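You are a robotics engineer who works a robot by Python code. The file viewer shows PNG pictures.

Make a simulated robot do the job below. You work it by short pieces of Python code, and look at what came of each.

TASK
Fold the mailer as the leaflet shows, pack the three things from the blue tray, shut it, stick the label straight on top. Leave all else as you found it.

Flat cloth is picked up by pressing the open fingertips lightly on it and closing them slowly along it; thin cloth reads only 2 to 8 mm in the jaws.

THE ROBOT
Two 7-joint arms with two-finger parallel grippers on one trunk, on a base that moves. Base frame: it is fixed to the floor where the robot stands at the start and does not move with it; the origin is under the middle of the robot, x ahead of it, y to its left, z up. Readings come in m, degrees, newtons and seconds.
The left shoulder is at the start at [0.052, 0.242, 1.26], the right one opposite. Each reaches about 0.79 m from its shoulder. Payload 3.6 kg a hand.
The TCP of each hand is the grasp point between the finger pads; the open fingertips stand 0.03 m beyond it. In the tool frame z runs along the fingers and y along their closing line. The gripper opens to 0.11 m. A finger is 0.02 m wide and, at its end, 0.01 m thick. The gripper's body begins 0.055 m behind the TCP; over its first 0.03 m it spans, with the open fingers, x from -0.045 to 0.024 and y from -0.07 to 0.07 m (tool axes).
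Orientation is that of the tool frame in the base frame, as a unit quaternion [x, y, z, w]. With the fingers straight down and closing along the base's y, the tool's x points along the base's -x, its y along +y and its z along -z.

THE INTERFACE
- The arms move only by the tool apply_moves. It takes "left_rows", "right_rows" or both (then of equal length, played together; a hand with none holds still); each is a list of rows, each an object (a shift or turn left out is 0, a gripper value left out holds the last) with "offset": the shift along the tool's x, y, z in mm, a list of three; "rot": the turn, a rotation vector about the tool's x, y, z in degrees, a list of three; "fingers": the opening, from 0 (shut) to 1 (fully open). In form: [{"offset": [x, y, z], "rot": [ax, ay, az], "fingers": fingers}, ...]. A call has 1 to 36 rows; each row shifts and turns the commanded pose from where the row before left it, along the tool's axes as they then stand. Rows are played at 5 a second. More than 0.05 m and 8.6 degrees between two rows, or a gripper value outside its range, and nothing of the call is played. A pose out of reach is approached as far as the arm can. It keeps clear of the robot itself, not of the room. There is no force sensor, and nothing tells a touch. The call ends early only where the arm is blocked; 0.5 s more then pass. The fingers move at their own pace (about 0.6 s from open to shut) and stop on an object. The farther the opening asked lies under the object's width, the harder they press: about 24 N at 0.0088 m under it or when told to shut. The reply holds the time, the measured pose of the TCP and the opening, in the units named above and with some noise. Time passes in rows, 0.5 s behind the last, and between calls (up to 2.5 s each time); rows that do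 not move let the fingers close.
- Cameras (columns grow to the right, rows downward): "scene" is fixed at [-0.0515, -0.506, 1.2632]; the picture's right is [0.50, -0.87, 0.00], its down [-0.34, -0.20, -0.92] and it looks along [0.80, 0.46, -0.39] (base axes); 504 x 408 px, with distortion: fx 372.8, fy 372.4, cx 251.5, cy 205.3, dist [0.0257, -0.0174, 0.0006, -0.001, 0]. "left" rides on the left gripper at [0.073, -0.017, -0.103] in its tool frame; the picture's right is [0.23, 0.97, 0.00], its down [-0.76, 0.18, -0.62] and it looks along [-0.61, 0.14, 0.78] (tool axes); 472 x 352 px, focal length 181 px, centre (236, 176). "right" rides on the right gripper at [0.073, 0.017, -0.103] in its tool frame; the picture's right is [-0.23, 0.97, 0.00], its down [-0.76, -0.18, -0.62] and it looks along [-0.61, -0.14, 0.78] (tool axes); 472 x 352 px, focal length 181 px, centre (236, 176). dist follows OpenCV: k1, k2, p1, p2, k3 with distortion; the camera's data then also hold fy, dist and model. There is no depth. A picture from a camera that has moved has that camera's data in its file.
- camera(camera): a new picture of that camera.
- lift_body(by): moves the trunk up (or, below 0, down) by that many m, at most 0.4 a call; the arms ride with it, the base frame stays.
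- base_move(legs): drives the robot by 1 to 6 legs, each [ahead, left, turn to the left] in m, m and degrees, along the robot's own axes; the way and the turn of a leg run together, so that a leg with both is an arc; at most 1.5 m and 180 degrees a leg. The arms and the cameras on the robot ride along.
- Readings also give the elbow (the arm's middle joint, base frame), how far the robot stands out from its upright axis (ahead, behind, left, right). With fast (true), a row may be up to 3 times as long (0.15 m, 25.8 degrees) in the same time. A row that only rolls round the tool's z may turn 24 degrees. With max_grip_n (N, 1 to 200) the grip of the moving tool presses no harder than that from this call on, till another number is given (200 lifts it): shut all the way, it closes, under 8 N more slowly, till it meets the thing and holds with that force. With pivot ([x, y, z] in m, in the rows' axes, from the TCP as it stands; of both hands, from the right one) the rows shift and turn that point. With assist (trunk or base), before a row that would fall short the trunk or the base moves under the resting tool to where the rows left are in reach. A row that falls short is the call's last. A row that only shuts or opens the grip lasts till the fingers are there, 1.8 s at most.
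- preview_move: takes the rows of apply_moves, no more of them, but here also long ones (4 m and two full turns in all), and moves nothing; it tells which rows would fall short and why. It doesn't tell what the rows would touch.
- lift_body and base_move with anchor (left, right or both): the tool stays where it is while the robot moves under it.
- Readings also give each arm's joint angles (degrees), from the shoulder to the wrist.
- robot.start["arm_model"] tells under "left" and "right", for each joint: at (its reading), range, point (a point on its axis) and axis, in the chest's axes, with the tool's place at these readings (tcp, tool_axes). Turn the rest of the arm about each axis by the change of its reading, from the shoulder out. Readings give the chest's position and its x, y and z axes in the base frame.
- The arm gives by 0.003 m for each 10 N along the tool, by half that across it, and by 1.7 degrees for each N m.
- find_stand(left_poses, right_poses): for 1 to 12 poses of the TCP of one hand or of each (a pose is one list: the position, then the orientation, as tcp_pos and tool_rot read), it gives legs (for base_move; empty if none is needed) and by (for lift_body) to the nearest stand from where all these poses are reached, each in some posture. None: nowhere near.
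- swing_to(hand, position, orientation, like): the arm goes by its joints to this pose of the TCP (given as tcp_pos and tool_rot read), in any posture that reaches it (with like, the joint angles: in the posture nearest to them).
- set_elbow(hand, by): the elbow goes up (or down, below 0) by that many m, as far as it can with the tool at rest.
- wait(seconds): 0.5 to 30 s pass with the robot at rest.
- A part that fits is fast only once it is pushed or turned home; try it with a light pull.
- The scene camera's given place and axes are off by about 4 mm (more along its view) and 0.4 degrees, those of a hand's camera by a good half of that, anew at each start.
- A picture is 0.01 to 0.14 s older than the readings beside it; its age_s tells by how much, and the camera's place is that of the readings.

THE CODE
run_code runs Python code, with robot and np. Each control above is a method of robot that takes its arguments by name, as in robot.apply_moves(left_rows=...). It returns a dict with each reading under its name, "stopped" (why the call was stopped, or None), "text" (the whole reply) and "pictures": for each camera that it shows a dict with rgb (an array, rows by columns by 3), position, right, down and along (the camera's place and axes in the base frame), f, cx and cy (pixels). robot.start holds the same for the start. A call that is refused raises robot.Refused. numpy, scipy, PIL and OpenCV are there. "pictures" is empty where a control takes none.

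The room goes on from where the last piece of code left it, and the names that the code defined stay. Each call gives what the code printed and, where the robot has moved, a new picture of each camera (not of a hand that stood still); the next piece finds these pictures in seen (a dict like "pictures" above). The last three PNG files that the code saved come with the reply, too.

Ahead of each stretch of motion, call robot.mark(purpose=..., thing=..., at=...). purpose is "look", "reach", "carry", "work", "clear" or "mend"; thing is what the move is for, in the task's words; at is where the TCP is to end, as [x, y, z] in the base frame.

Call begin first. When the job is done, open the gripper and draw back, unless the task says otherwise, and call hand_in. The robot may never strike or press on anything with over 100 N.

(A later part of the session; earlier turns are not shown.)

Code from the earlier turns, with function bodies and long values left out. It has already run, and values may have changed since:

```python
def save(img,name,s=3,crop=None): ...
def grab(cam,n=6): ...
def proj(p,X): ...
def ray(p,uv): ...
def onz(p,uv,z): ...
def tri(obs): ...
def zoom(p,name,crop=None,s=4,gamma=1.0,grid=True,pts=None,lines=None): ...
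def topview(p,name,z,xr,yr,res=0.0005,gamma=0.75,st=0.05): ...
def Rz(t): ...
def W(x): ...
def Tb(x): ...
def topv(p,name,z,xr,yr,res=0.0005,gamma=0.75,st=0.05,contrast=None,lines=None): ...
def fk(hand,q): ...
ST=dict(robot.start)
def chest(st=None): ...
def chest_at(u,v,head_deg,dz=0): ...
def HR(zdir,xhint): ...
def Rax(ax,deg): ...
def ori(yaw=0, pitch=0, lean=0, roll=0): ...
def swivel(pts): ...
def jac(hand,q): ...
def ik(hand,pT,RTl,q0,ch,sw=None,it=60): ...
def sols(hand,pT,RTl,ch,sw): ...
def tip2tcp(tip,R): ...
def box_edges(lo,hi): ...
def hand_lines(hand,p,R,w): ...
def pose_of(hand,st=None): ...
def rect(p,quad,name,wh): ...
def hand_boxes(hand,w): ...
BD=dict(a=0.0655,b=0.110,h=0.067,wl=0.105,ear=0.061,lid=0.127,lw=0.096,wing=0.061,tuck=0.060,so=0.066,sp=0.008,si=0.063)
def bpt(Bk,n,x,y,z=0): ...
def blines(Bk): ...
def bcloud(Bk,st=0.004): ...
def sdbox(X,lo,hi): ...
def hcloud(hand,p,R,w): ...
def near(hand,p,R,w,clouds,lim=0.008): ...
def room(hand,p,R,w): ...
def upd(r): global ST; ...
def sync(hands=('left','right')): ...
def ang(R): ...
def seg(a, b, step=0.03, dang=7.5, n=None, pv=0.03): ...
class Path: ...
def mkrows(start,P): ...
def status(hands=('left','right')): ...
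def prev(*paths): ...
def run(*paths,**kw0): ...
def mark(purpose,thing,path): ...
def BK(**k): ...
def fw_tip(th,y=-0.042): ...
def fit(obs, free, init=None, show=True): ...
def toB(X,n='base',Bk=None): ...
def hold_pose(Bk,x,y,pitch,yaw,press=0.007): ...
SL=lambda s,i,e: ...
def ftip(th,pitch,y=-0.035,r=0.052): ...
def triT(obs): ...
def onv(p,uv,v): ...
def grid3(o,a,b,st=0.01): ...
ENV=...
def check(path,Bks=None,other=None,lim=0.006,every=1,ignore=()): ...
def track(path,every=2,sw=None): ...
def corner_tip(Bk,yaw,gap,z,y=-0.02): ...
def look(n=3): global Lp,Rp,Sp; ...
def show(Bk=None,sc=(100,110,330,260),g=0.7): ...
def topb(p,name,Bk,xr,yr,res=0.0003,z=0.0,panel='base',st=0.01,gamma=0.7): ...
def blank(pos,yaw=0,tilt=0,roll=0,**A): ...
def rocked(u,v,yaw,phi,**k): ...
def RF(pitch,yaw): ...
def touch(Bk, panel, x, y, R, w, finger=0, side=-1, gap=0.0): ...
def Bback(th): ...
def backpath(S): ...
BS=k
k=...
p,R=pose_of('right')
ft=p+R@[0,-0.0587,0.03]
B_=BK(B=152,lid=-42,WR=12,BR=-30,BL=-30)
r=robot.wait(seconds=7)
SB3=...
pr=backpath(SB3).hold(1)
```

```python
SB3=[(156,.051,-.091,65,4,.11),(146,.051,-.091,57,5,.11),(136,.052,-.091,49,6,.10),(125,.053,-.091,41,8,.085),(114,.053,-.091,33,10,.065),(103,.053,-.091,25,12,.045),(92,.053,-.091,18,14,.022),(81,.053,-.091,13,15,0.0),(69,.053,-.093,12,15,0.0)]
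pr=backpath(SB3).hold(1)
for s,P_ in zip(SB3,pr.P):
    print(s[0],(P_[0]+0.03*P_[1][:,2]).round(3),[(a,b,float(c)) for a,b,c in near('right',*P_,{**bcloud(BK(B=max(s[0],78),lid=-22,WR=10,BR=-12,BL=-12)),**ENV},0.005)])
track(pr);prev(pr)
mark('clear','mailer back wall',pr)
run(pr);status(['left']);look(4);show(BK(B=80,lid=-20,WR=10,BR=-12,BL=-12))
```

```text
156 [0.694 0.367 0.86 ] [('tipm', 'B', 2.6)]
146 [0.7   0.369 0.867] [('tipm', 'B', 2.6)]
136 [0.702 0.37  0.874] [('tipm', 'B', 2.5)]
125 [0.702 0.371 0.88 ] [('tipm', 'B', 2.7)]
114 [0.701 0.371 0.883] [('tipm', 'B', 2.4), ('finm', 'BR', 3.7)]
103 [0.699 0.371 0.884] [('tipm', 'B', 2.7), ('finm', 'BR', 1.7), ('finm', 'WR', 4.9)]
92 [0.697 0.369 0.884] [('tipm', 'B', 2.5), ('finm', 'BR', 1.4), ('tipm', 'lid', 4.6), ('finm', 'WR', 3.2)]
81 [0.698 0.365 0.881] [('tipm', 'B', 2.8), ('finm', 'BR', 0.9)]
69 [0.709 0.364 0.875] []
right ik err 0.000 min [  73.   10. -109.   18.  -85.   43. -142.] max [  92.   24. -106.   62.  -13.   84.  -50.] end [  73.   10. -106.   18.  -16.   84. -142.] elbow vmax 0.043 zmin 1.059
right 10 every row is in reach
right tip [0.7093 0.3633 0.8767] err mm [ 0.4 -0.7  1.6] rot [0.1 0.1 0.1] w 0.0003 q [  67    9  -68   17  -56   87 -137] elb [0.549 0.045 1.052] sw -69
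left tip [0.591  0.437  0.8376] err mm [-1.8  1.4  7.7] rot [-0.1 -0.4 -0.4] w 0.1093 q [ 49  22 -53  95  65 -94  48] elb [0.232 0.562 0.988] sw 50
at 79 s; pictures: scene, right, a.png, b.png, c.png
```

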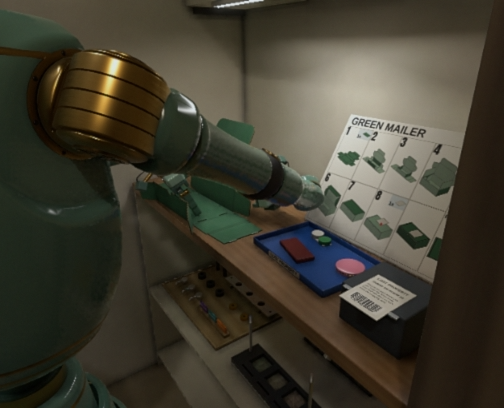

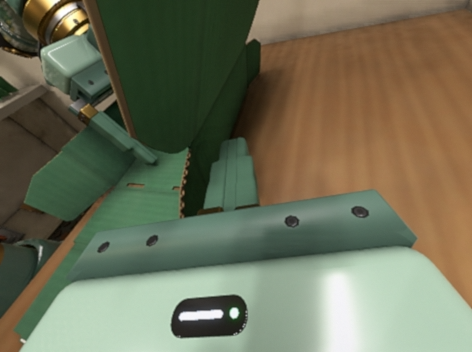

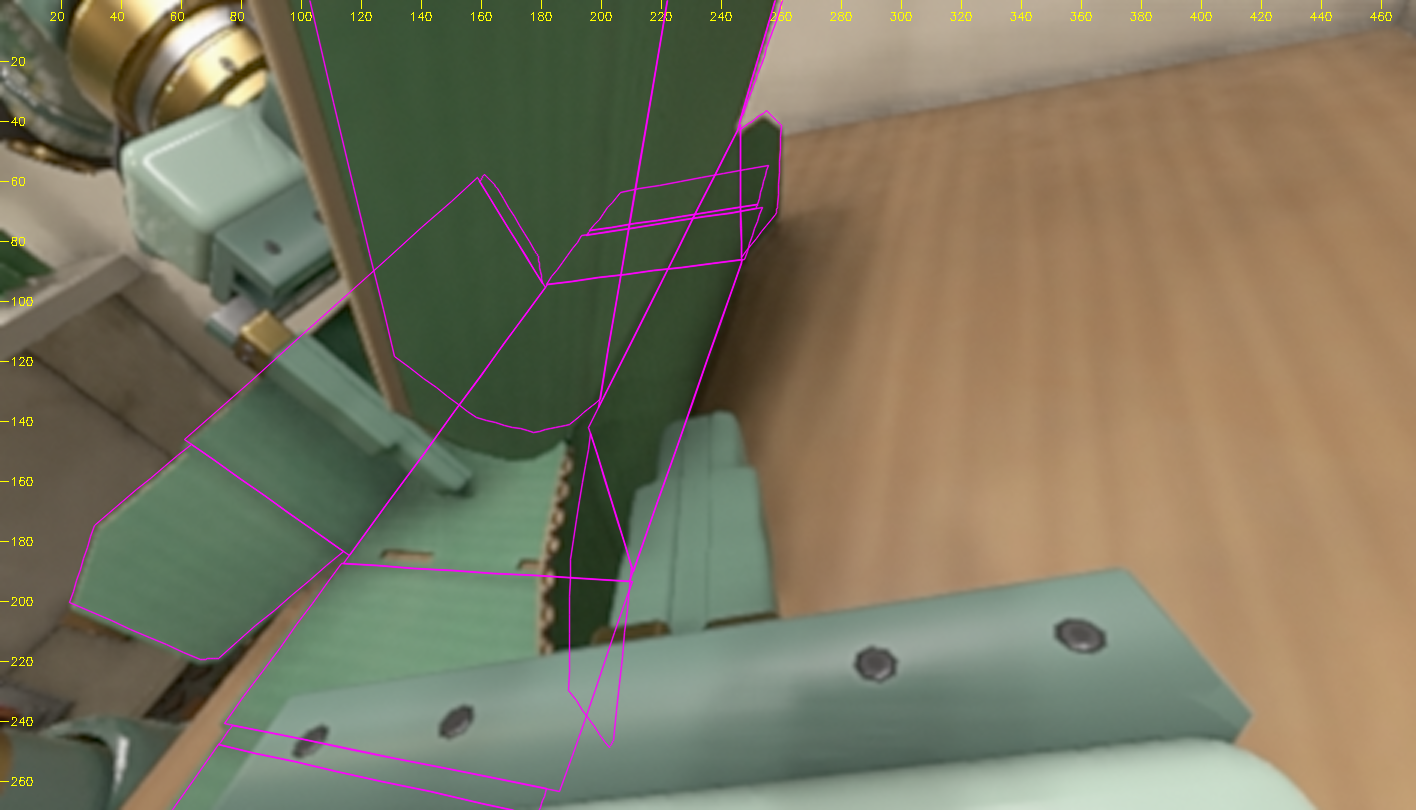

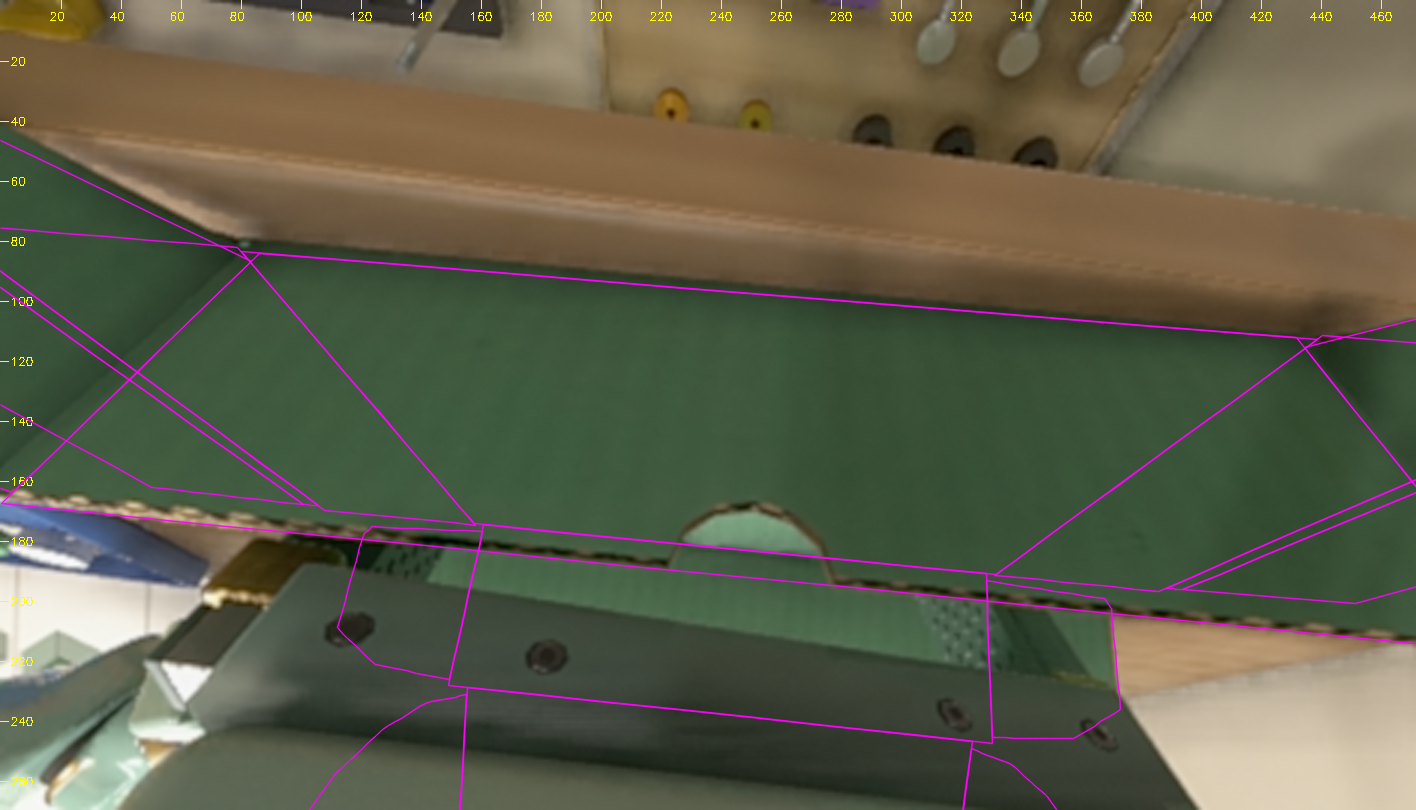

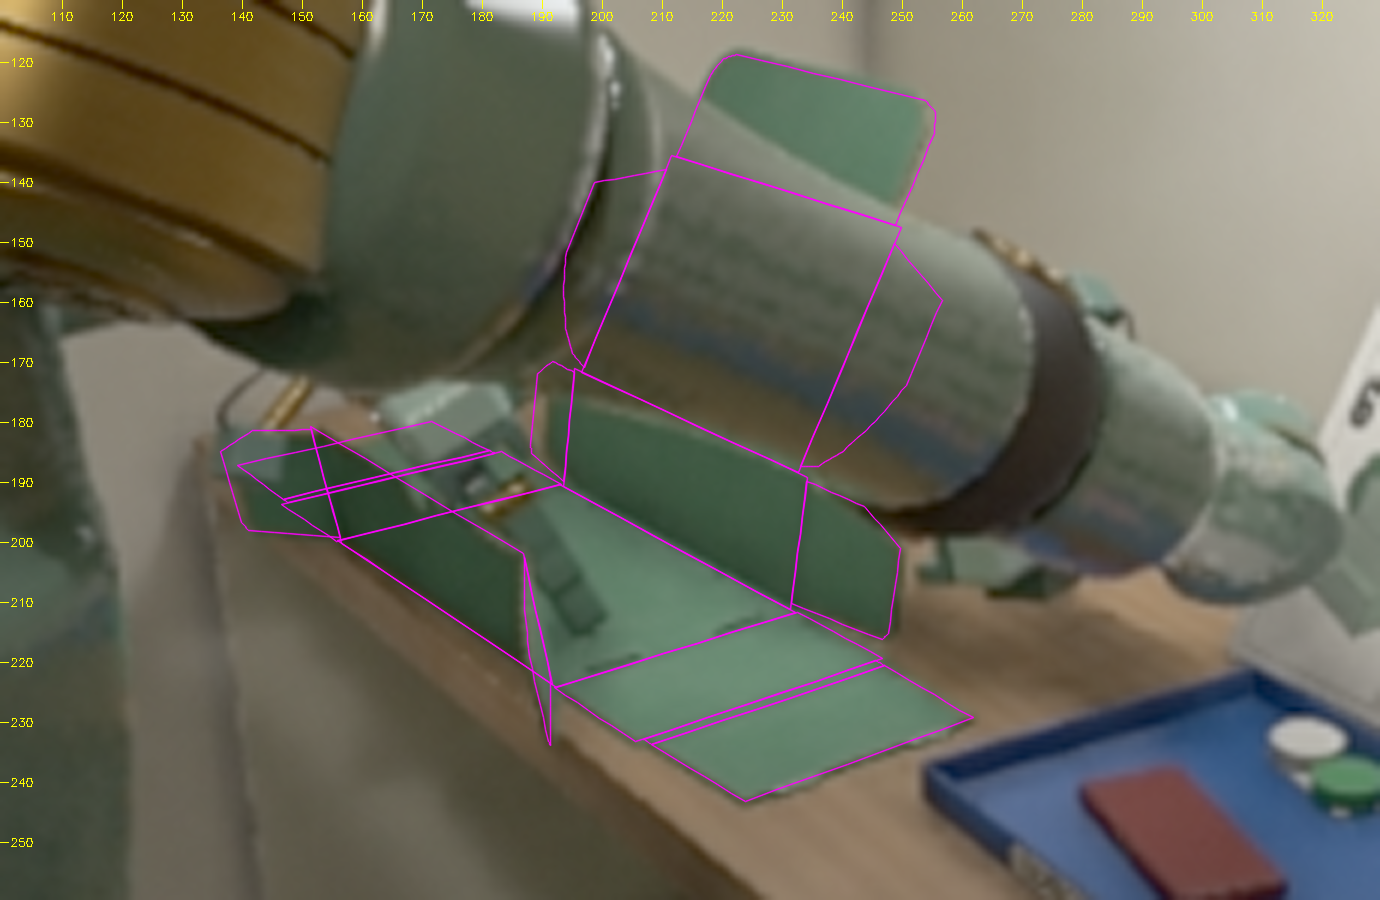

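```python
look(3)
status()
print(BS)
import inspect
```

```text
left tip [0.591  0.437  0.8376] err mm [-1.8  1.4  7.7] rot [-0.1 -0.4 -0.4] w 0.1093 q [ 49  22 -53  95  65 -94  48] elb [0.232 0.562 0.988] sw 50
right tip [0.7093 0.3633 0.8767] err mm [ 0.4 -0.7  1.6] rot [0.1 0.1 0.1] w 0.0003 q [  67    9  -68   17  -56   87 -137] elb [0.549 0.045 1.052] sw -69
{'pos': [np.float64(0.6065237639341818), np.float64(0.44619690936190176), 0.8325], 'yaw': np.float64(3.4769204656500787), 'F': np.float64(81.65371853904838), 'FR': np.float64(-30.93869215960206), 'FL': -30, 'B': np.float64(107.18786709157467), 'WR': np.float64(9.264482341483637), 'lid': 5}
at 79 s; pictures: none, as the robot has not moved
```

```python
BS.update(B=81,lid=-20,BL=-10,BR=-10,WR=12,FL=-30,FR=-30,F=81.5)
show(BK())
print(BD)
```

```text
{'a': 0.0645, 'b': 0.109, 'h': 0.0655, 'wl': 0.105, 'ear': 0.0595, 'lid': 0.124, 'lw': 0.0975, 'wing': 0.058, 'tuck': 0.06, 'so': 0.066, 'sp': 0.0065, 'si': 0.0645}
at 79 s; pictures: a.png, b.png, c.png
```

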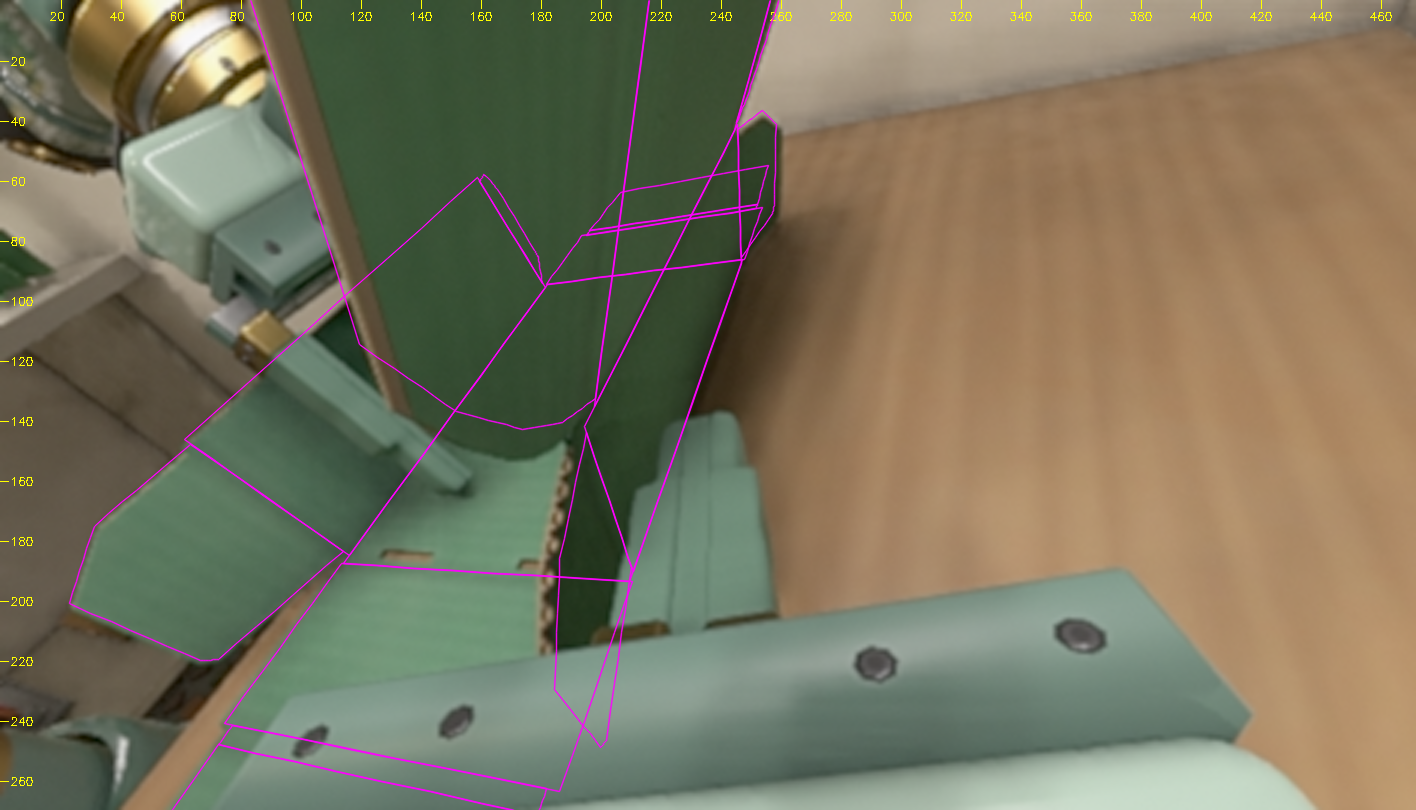

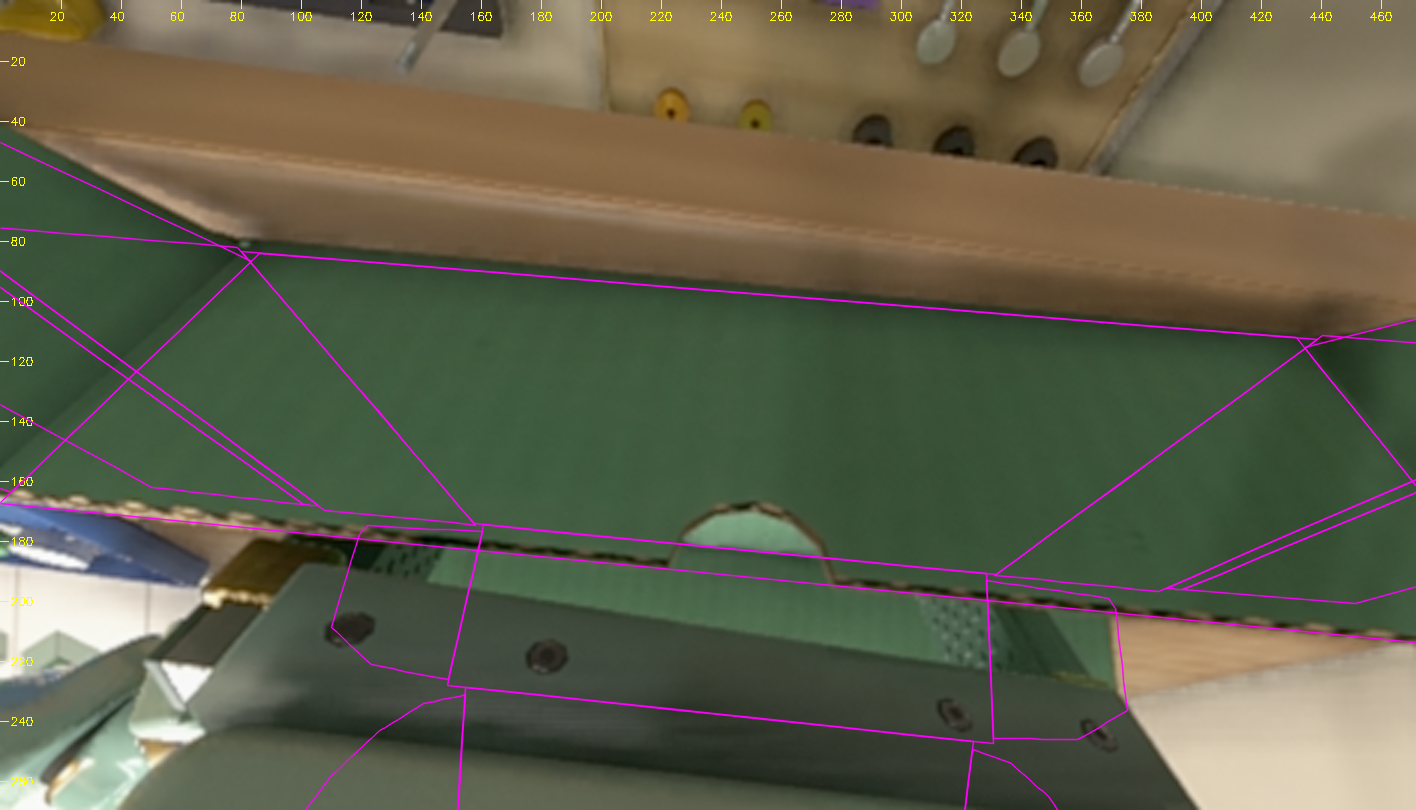

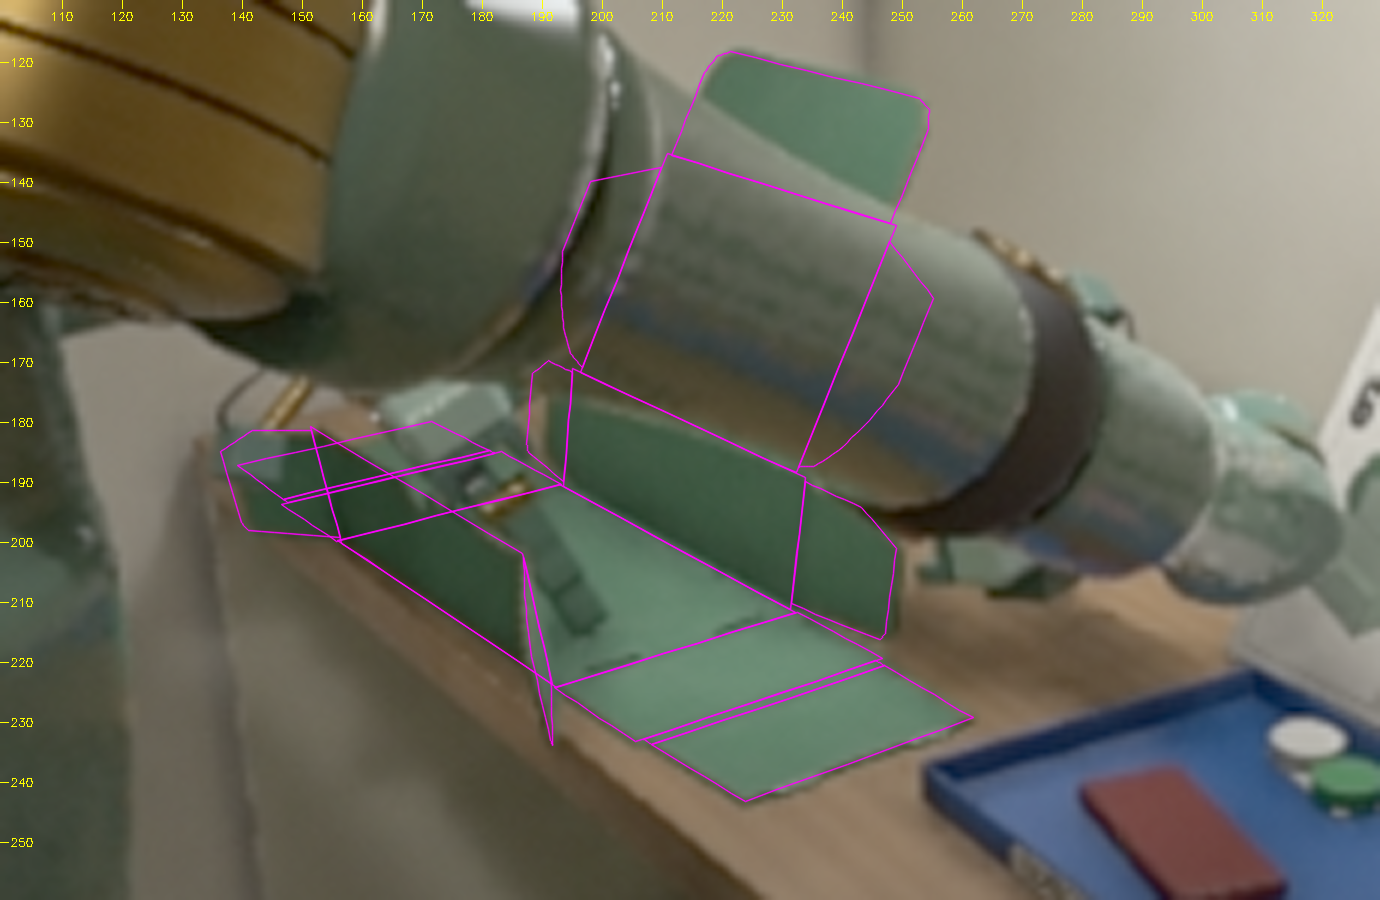

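```python
zoom(Rp,'a.png',(100,100,280,240),7,0.55)
zoom(Sp,'c.png',(170,160,280,250),11,0.6)
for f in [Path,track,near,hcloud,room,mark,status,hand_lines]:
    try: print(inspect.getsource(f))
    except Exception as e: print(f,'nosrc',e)
print(robot.start['arm_model']['right'])
```

```text
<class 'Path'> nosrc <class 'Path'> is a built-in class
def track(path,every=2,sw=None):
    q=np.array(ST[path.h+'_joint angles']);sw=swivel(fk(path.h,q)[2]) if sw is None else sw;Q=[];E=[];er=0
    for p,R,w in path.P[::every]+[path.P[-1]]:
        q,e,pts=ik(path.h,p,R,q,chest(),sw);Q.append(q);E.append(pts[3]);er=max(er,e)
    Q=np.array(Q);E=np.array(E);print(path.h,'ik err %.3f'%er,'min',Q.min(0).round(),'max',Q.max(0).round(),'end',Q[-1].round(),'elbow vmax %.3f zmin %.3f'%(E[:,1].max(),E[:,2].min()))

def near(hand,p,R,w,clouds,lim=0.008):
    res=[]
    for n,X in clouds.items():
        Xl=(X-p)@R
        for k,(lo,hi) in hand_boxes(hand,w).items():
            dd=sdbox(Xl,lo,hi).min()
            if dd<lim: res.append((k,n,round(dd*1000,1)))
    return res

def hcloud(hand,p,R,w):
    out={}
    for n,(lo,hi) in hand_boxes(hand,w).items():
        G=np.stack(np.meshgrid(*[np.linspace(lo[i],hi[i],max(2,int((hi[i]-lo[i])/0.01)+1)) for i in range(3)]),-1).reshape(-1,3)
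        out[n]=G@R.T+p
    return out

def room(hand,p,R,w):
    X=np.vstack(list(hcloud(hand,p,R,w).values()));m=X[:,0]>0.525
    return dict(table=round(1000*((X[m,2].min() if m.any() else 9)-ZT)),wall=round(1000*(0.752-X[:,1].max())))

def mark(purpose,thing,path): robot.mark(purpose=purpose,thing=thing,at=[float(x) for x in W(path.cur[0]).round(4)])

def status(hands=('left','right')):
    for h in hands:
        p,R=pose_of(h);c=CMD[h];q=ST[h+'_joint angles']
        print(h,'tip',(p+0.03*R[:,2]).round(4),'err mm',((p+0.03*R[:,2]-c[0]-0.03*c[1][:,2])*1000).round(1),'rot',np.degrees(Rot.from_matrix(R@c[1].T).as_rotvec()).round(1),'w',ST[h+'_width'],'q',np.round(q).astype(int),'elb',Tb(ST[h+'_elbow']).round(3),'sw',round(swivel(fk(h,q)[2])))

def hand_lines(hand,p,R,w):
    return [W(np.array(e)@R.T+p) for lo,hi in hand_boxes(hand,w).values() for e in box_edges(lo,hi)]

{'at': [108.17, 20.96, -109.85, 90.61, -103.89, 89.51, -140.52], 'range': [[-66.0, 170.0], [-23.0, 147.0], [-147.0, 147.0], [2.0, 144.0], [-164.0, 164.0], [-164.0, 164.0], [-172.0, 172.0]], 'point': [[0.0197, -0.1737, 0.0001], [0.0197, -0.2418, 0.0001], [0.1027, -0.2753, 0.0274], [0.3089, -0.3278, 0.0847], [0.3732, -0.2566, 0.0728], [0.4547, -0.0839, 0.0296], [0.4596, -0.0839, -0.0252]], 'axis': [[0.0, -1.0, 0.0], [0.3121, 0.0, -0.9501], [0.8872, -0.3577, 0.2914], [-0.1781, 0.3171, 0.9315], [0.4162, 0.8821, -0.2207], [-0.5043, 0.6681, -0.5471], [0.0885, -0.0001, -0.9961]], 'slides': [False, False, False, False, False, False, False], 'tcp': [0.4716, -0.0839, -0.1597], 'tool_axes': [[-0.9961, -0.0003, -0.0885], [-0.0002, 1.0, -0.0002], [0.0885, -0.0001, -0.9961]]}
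at 79 s; pictures: a.png, c.png
```

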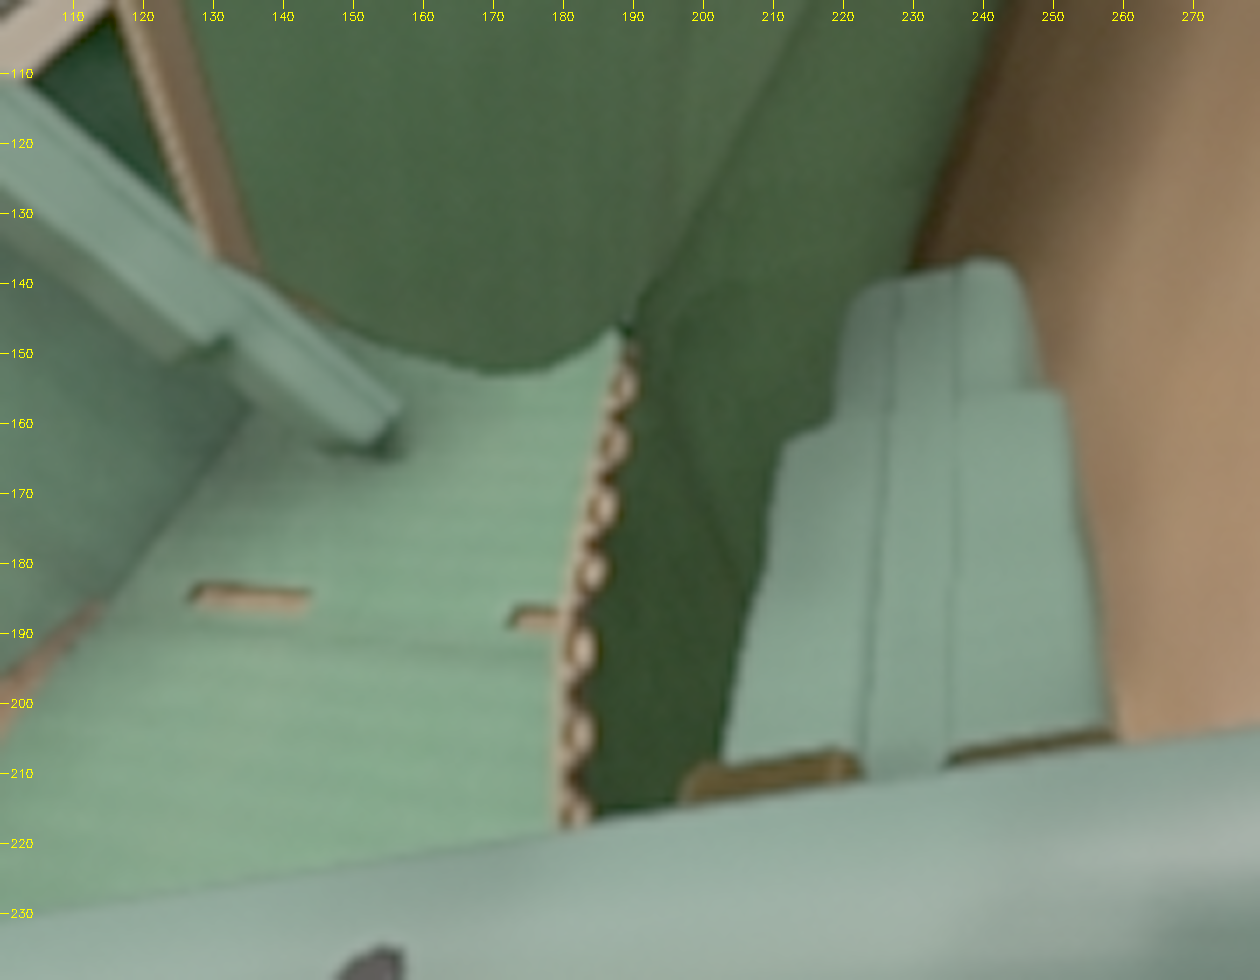

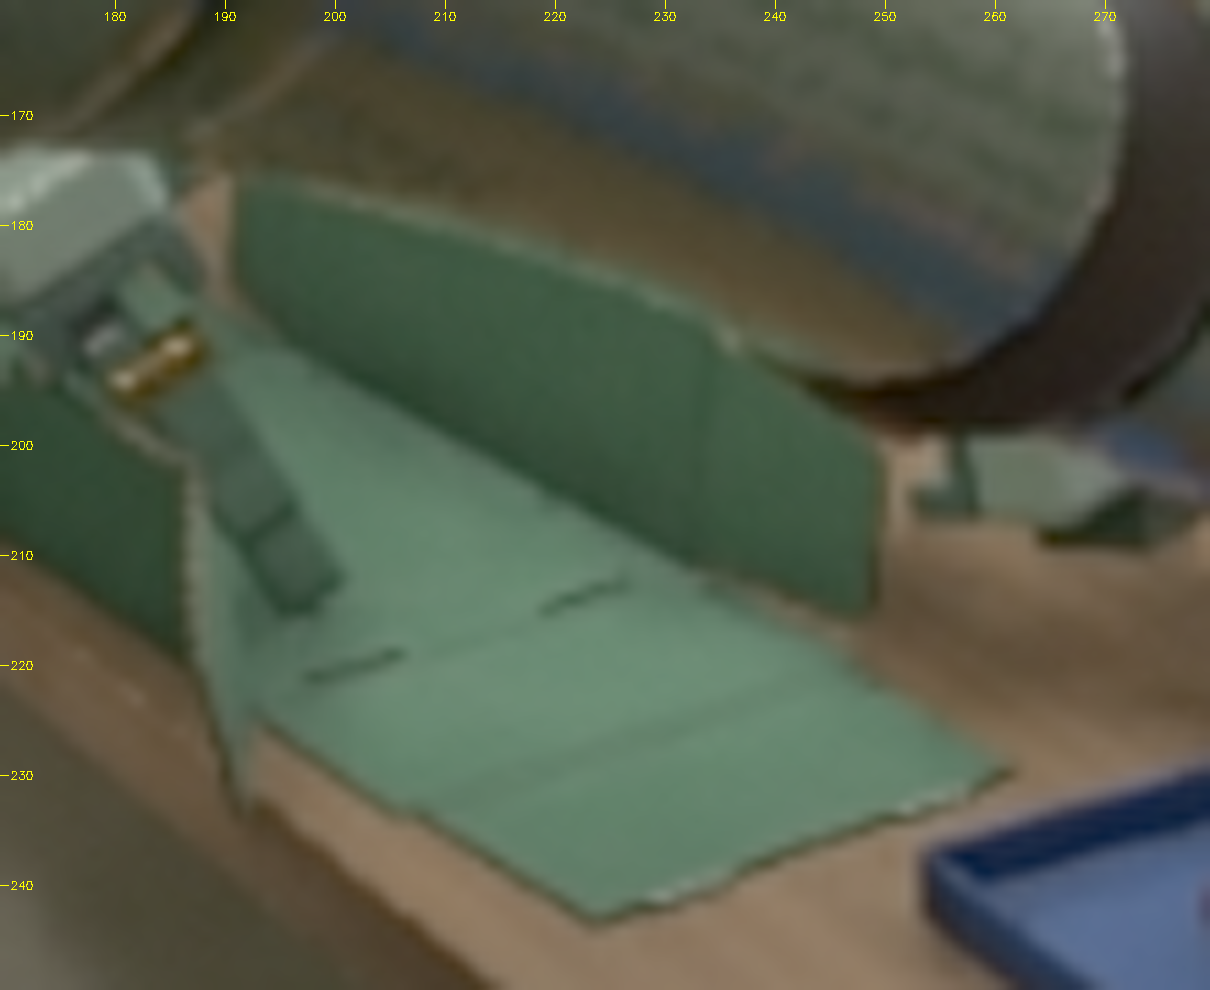

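```python
BS['pos'][2]=0.831   # model plane = mid-plane of the board from now on
obs=[(Rp,(126.5,184.3),'base',-0.047,-0.103,0.0015),(Rp,(144.2,185.3),'base',-0.021,-0.103,0.0015),(Rp,(172.7,187.6),'base',0.021,-0.103,0.0015),
(Rp,(189.5,146.5),'BR',0,0.0635),(Rp,(181.3,205),'BR',0.036,0.061),(Rp,(61,146.5),'FR',0,-0.0635),(Rp,(23,201),'FR',0.0595,-0.048),(Rp,(247.5,85),'B',0,0.105,-0.0015)]
k=fit(obs,['u','v','yaw','B','F','FR','BR'])
obsS=[(Sp,(197.5,221.3),'base',-0.047,-0.103,0.0015),(Sp,(206.2,218.8),'base',-0.021,-0.103,0.0015),(Sp,(219,215),'base',0.021,-0.103,0.0015),(Sp,(226.5,212.3),'base',0.047,-0.103,0.0015),(Sp,(234.5,189.5),'BR',0,0.0635),(Sp,(250,201.5),'BR',0.0595,0.048),(Sp,(186.8,202),'FR',0,-0.0635),(Sp,(223.5,243),'IR',0.0645,-0.059),(Sp,(262,229.7),'IR',0.0645,0.059)]
k2=fit(obsS,['u','v','yaw','B','F','BR'])
k3=fit(obs+obsS,['u','v','yaw','B','F','FR','BR'])
```

```text
{'u': np.float64(606.2), 'v': np.float64(444.9), 'yaw': np.float64(2.2), 'B': np.float64(81.9), 'F': np.float64(79.3), 'FR': np.float64(-29.4), 'BR': np.float64(-12.4)} res [ -0.6  -0.3  -1.6   0.   -0.3   0.1   0.3   1.5  -0.  -14.5   0.9   2.2   0.5   0.2   1.    3.8]
{'u': np.float64(611.0), 'v': np.float64(447.2), 'yaw': np.float64(2.5), 'B': np.float64(81.0), 'F': np.float64(80.5), 'BR': np.float64(-11.6)} res [ 0.  -0.3 -0.3 -0.3 -0.1 -0.4  0.1 -0.1  0.1  0.6 -0.1 -0.2  0.3  0.7  0.   0.3 -0.1 -0.1]
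{'u': np.float64(607.2), 'v': np.float64(444.1), 'yaw': np.float64(2.7), 'B': np.float64(83.4), 'F': np.float64(80.7), 'FR': np.float64(-32.8), 'BR': np.float64(-11.9)} res [ -0.    0.7  -0.8   0.9   1.    0.7   0.5   1.4   0.2 -14.7   1.6   3.1   0.3   0.1   0.9   3.8  -0.6   0.5  -0.9   0.4  -0.6   0.3  -0.4   0.6
  -1.2   1.2  -1.    0.2  -0.3   1.3  -0.4   1.2  -0.4   0.7]
at 79 s; pictures: none, as the robot has not moved
```

```python
BS.update(pos=[0.6064,0.4448,0.831],yaw=2.3,B=82,F=80,BR=-12,FR=-30)
def earframe(Bk,ear):
    Rw,pw,_=Bk[ear[0]];H=Bk[ear][1];s=(H-pw)/np.linalg.norm(H-pw)
    return H,s,Rw[:,2],Rw[:,0]      # hinge foot, outward along wall, inner normal, up
def earR(Bk,ear,p,psi=0,cam=1):
    H,s,n,up=earframe(Bk,ear);p=np.radians(p);q=np.radians(psi)
    f=-np.cos(q)*s+np.sin(q)*n;z=np.cos(p)*f-np.sin(p)*up;x=cam*(np.sin(p)*f+np.cos(p)*up)
    return np.stack([x,np.cross(z,x),z],1)
def earpose(Bk,ear,phi,p,ht,r1=0.05,w0=0.044,gap=0.001,w=None):
    # tip on the hand's axis so that the inner finger touches the ear's outer face (psi=0)
    H,s,n,up=earframe(Bk,ear);a=np.radians(phi);e=np.array([np.cos(a),np.sin(a)]);m=np.array([np.sin(a),-np.cos(a)])
    rr=0.002
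    if phi<0:
        c=0.0595*e+0.0015*m; nB=c[1]-0.01; sB=c[0]-0.0115
    elif phi<=90:
        c=r1*e+(0.0015+rr)*m; nB=c[1]+rr-0.01; sB=c[0]-rr
    else:
        c=(r1-0.01+2*rr)*e+(0.0015+rr)*m; nB=c[1]-rr; sB=c[0]-rr
    if w is None: w=w0 if phi<=95 else min(w0,nB+0.0015+gap)
    return H+up*ht+s*(sB+0.01*np.sin(np.radians(p)))+n*(nB-w/2),w
def earsweep(P,Bk,ear,phis,p,ht,R,wend=None,**k):
    wl=P.cur[2];ang=[]
    for ph in phis:
        t,w=earpose(Bk,ear,ph,p,ht,**k)
        if abs(w-wl)<0.0035: t,w=earpose(Bk,ear,ph,p,ht,w=wl,**k)
        P.to(t,R,w,n=1);wl=w
    return P
Bk=BK(B=84);R=earR(Bk,'BR',20)
pr=Path('right')
t0,w0=earpose(Bk,'BR',-16,20,0.027,w0=0.047)
pr.via([pr.tip+[0.018,-0.04,-0.006],t0],R,w0,n=5);n0=len(pr.P)
phis=[-5,8,22,36,50,64,78,90,102,114,126,138,150,160,169,176]
earsweep(pr,Bk,'BR',phis,20,0.027,R,w0=0.047)
for (p_,R_,w_),ph in zip(pr.P[n0:],phis): print(ph,(p_+0.03*R_[:,2]).round(4),round(w_,4))
ang=[-12]*n0+phis
check(pr,lambda i:BK(B=84,BR=ang[i]),Path('left'),lim=0.005);track(pr);prev(pr)
```

```text
-5 [0.7199 0.2932 0.8537] 0.047
8 [0.7078 0.2923 0.8549] 0.047
22 [0.6958 0.2942 0.8562] 0.047
36 [0.6846 0.2989 0.8573] 0.047
50 [0.6748 0.3062 0.8583] 0.047
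64 [0.6671 0.3156 0.8591] 0.047
78 [0.6619 0.3267 0.8596] 0.047
90 [0.6597 0.3369 0.8598] 0.047
102 [0.6596 0.3462 0.8598] 0.047
114 [0.6589 0.3551 0.8598] 0.0421
126 [0.6605 0.3635 0.8596] 0.0382
138 [0.663  0.3709 0.8593] 0.0325
150 [0.6663 0.3771 0.8589] 0.0255
160 [0.6695 0.381  0.8586] 0.0188
169 [0.6726 0.3835 0.8582] 0.0123
176 [0.6752 0.3847 0.858 ] 0.0071
right 21 {'table': (2, 4), 'wall': (363, 20), ('finm', 'BR'): (2.6, 3), ('back', 'tray'): (3.7, 6), ('tipm', 'BR'): (1.5, 5), ('tipp', 'B'): (2.5, 14), ('tipp', 'BR'): (2.5, 14), ('finp', 'B'): (2.5, 15), ('finp', 'BR'): (2.5, 15), ('cam', 'WR'): (-7.1, 20), ('tipm', 'B'): (4.6, 20), ('finm', 'B'): (4.6, 20)}
right ik err 0.000 min [  49.   18.  -68.   34.  -65.   35. -126.] max [ 64.  37. -60.  78. -54.  75. -81.] end [ 57.  26. -68.  66. -61.  37. -86.] elbow vmax -0.004 zmin 1.008
right 21 every row is in reach
at 79 s; pictures: scene
```

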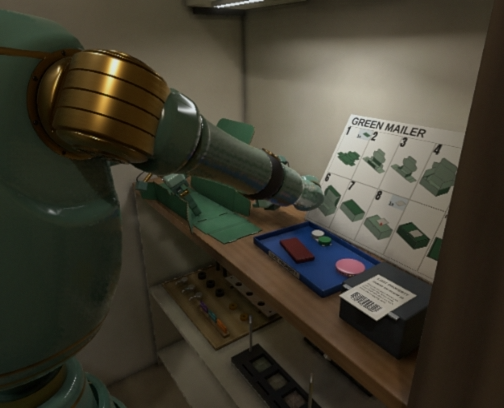

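```python
def earsweep(P,Bk,ear,phis,ps,ht,cam=1,**k):
    wl=P.cur[2];ps=np.broadcast_to(ps,len(phis))
    for ph,p in zip(phis,ps):
        t,w=earpose(Bk,ear,ph,p,ht,**k)
        if abs(w-wl)<0.0035: t,w=earpose(Bk,ear,ph,p,ht,w=wl,**k)
        P.to(t,earR(Bk,ear,p,cam=cam),w,n=1);wl=w
    return P
Bk=BK(B=85)
pr=Path('right')
t0,w0=earpose(Bk,'BR',-17,18,0.037,w0=0.047)
pr.via([pr.tip+[0.02,-0.04,-0.002],t0],earR(Bk,'BR',18),w0,n=5);n0=len(pr.P)
earsweep(pr,Bk,'BR',phis,np.interp(phis,[50,160],[18,13]),0.037,w0=0.047)
ang=[-12]*n0+phis
check(pr,lambda i:BK(B=85 if ang[i]>100 else 83,BR=ang[i]),Path('left'),lim=0.008);track(pr)
```

```text
right 21 {'table': (8, 18), 'wall': (363, 20), ('finm', 'BR'): (3.1, 3), ('tipm', 'BR'): (-0.2, 5), ('tipp', 'B'): (2.5, 14), ('tipp', 'BR'): (2.5, 14), ('finp', 'B'): (2.5, 15), ('finp', 'BR'): (2.5, 15), ('cam', 'WR'): (5.9, 20), ('tipm', 'B'): (4.6, 20), ('finm', 'B'): (4.6, 20)}
right ik err 0.000 min [  49.   18.  -68.   34.  -60.   34. -126.] max [ 64.  38. -60.  79. -45.  75. -89.] end [  55.   26.  -68.   65.  -45.   36. -102.] elbow vmax -0.003 zmin 1.005
at 79 s; pictures: none, as the robot has not moved
```

```python
pr.hold(1)
mark('work','back right ear of the mailer',pr);run(pr)
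look(2);BS['BR']=175;show(BK(B=85))
```

```text
right tip [0.6737 0.3828 0.8683] err mm [-1.8 -3.1  0.4] rot [0.5 0.1 0.6] w 0.008 q [ 52  25 -62  64 -53  40 -99] elb [ 0.526 -0.055  0.998] sw -63
at 83 s; pictures: scene, right, a.png, b.png, c.png
```

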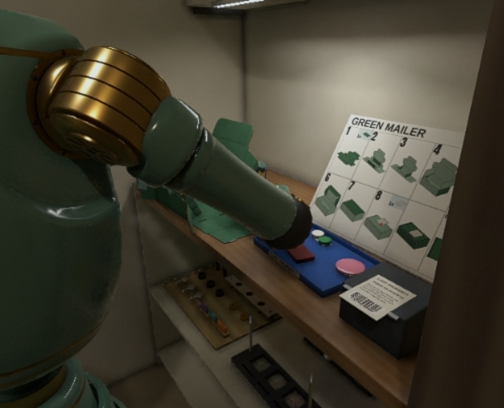

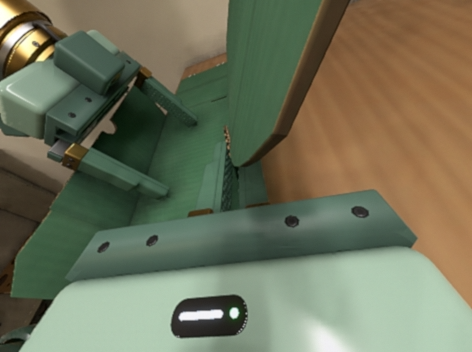

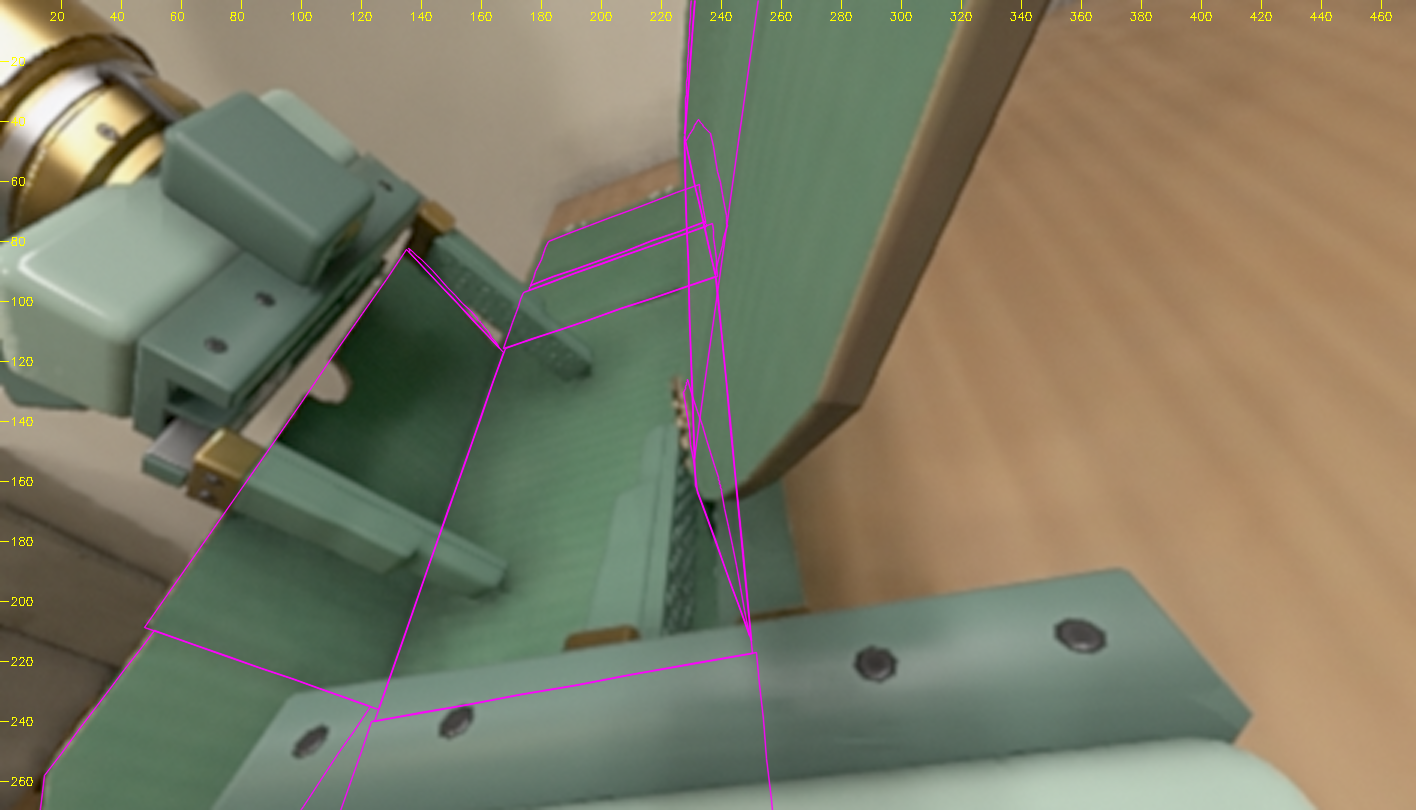

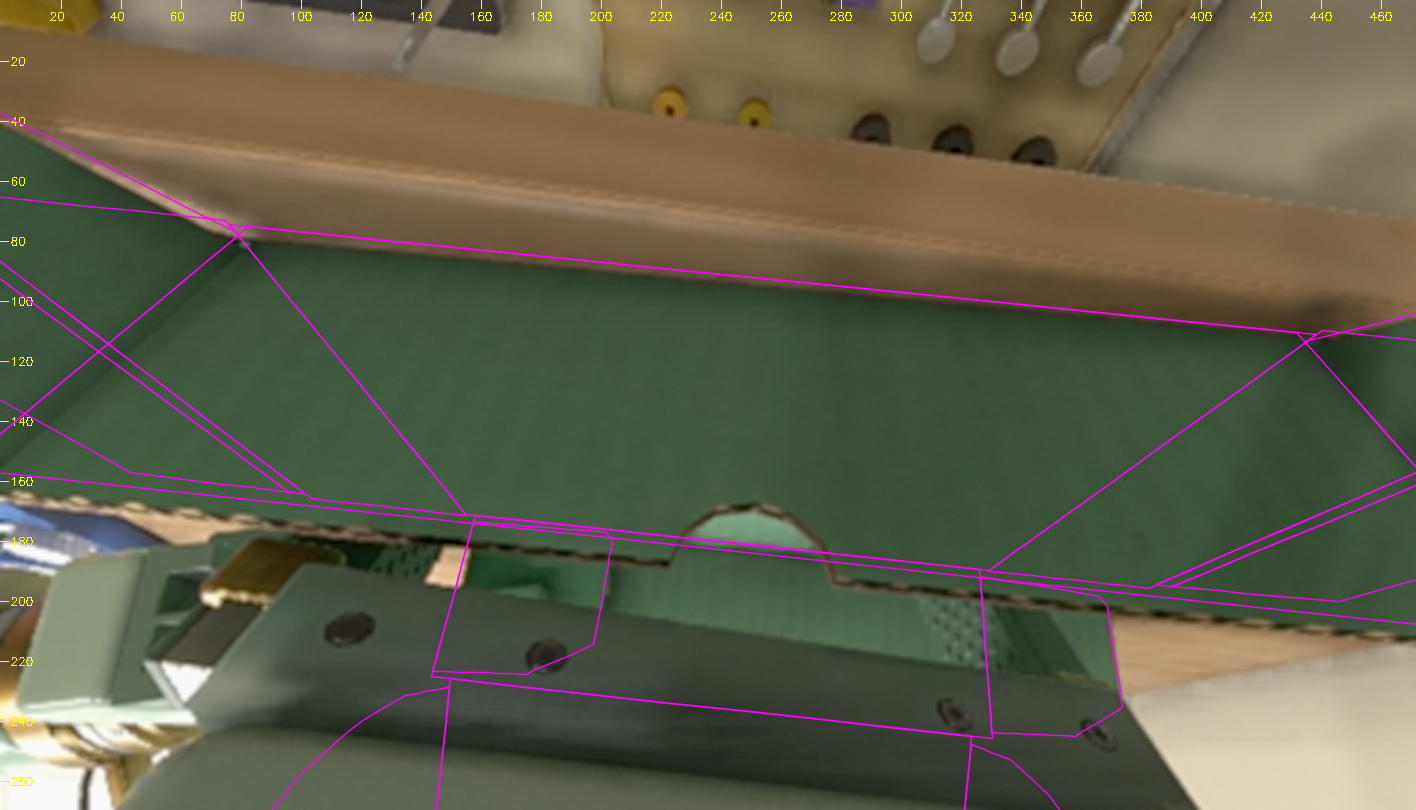

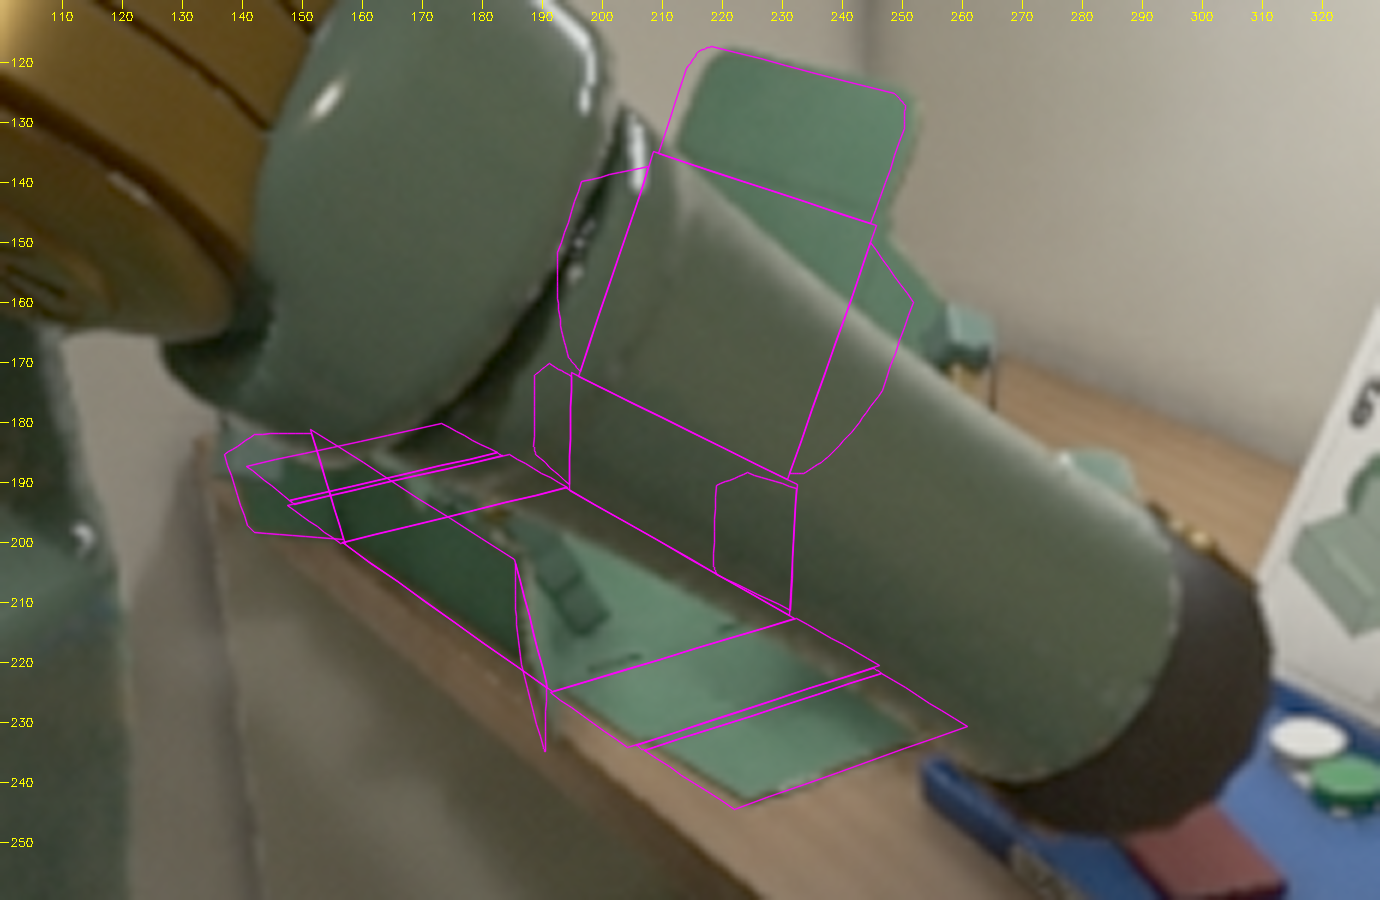

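```python
def carry(P,B0,B1,n,w=None):
    # move a hand rigidly with the blank from pose B0=(pos,yaw) to B1
    t0,R0=P.tip.copy(),P.cur[1].copy();p0=np.array(B0[0]);p1=np.array(B1[0])
    for i in range(1,n+1):
        f=i/n;f=f*f*(3-2*f)*0.5+0.5*f;Q=Rax([0,0,1],(B1[1]-B0[1])*f)
        P.to(p0+(p1-p0)*f+Q@(t0-p0),Q@R0,w,n=1)
    return P
B0=(BS['pos'],BS['yaw']);B1=([0.5835,0.445,0.831],-4.5)
Bn=BK(pos=B1[0],yaw=B1[1],B=85)
pl=Path('left');pr=Path('right')
t,Rh=hold_pose(Bn,0.005,0.048,14,-4.5,press=0.008)
pl.to(d=[0.002,0,0.016],n=2)
pl.via([0.5*(pl.tip+t)+[0.004,0,0.016],t+[0,0,0.016]],Rh,0.095,n=5).to(t,n=2).hold(1)
pr.to(d=[-0.001,-0.002,0],w=0.003,n=1).hold(1);carry(pr,B0,B1,5)
def bi(i):
    f=np.clip((i-1)/5,0,1);return BK(pos=np.array(B0[0])*(1-f)+np.array(B1[0])*f,yaw=B0[1]*(1-f)+B1[1]*f,B=85)
check(pl,bi,pr,lim=0.008);track(pl,sw=50);track(pr);prev(pl,pr)
```

```text
left 10 {('tipp', 'base'): (-4.3, 8), ('tipm', 'base'): (-2.5, 8), 'table': (-5, 8), 'wall': (189, 6), ('tipp', 'SL'): (3.5, 8)}
left ik err 0.000 min [  49.   19.  -53.   81.   65. -108.   46.] max [ 56.  21. -50.  94.  79. -95.  49.] end [  55.   19.  -50.   81.   76. -105.   46.] elbow vmax 0.565 zmin 0.986
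right ik err 0.000 min [ 46.  25. -62.  65. -61.  20. -98.] max [ 52.  30. -62.  81. -54.  39. -80.] end [ 46.  30. -62.  81. -61.  20. -80.] elbow vmax -0.057 zmin 0.983
left 10 every row is in reach
right 7 every row is in reach
at 83 s; pictures: scene
```

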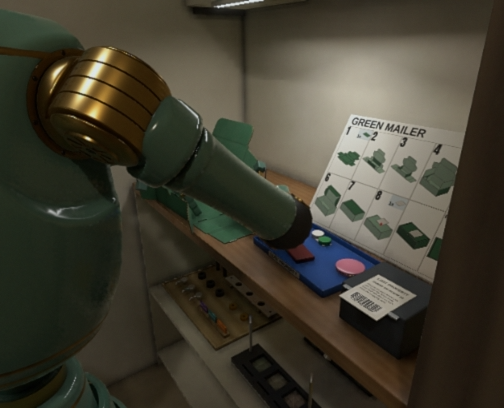

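```python
mark('carry','mailer blank, right flap over the counter edge',pr);run(pl,pr)
look(2);BS.update(pos=B1[0],yaw=B1[1],B=85);show(BK())
```

```text
left tip [0.5914 0.4925 0.8348] err mm [-0.8  0.   7.3] rot [-0.  -0.5  0.1] w 0.0945 q [  56   21  -52   82   78 -105   47] elb [0.258 0.569 1.012] sw 52
right tip [0.645  0.3743 0.8698] err mm [ 1.1 -2.2  1.9] rot [ 0.4 -0.2  0.1] w 0.0075 q [ 47  30 -65  81 -54  19 -86] elb [ 0.517 -0.091  0.99 ] sw -66
at 85 s; pictures: scene, right, left, a.png, b.png, c.png
```

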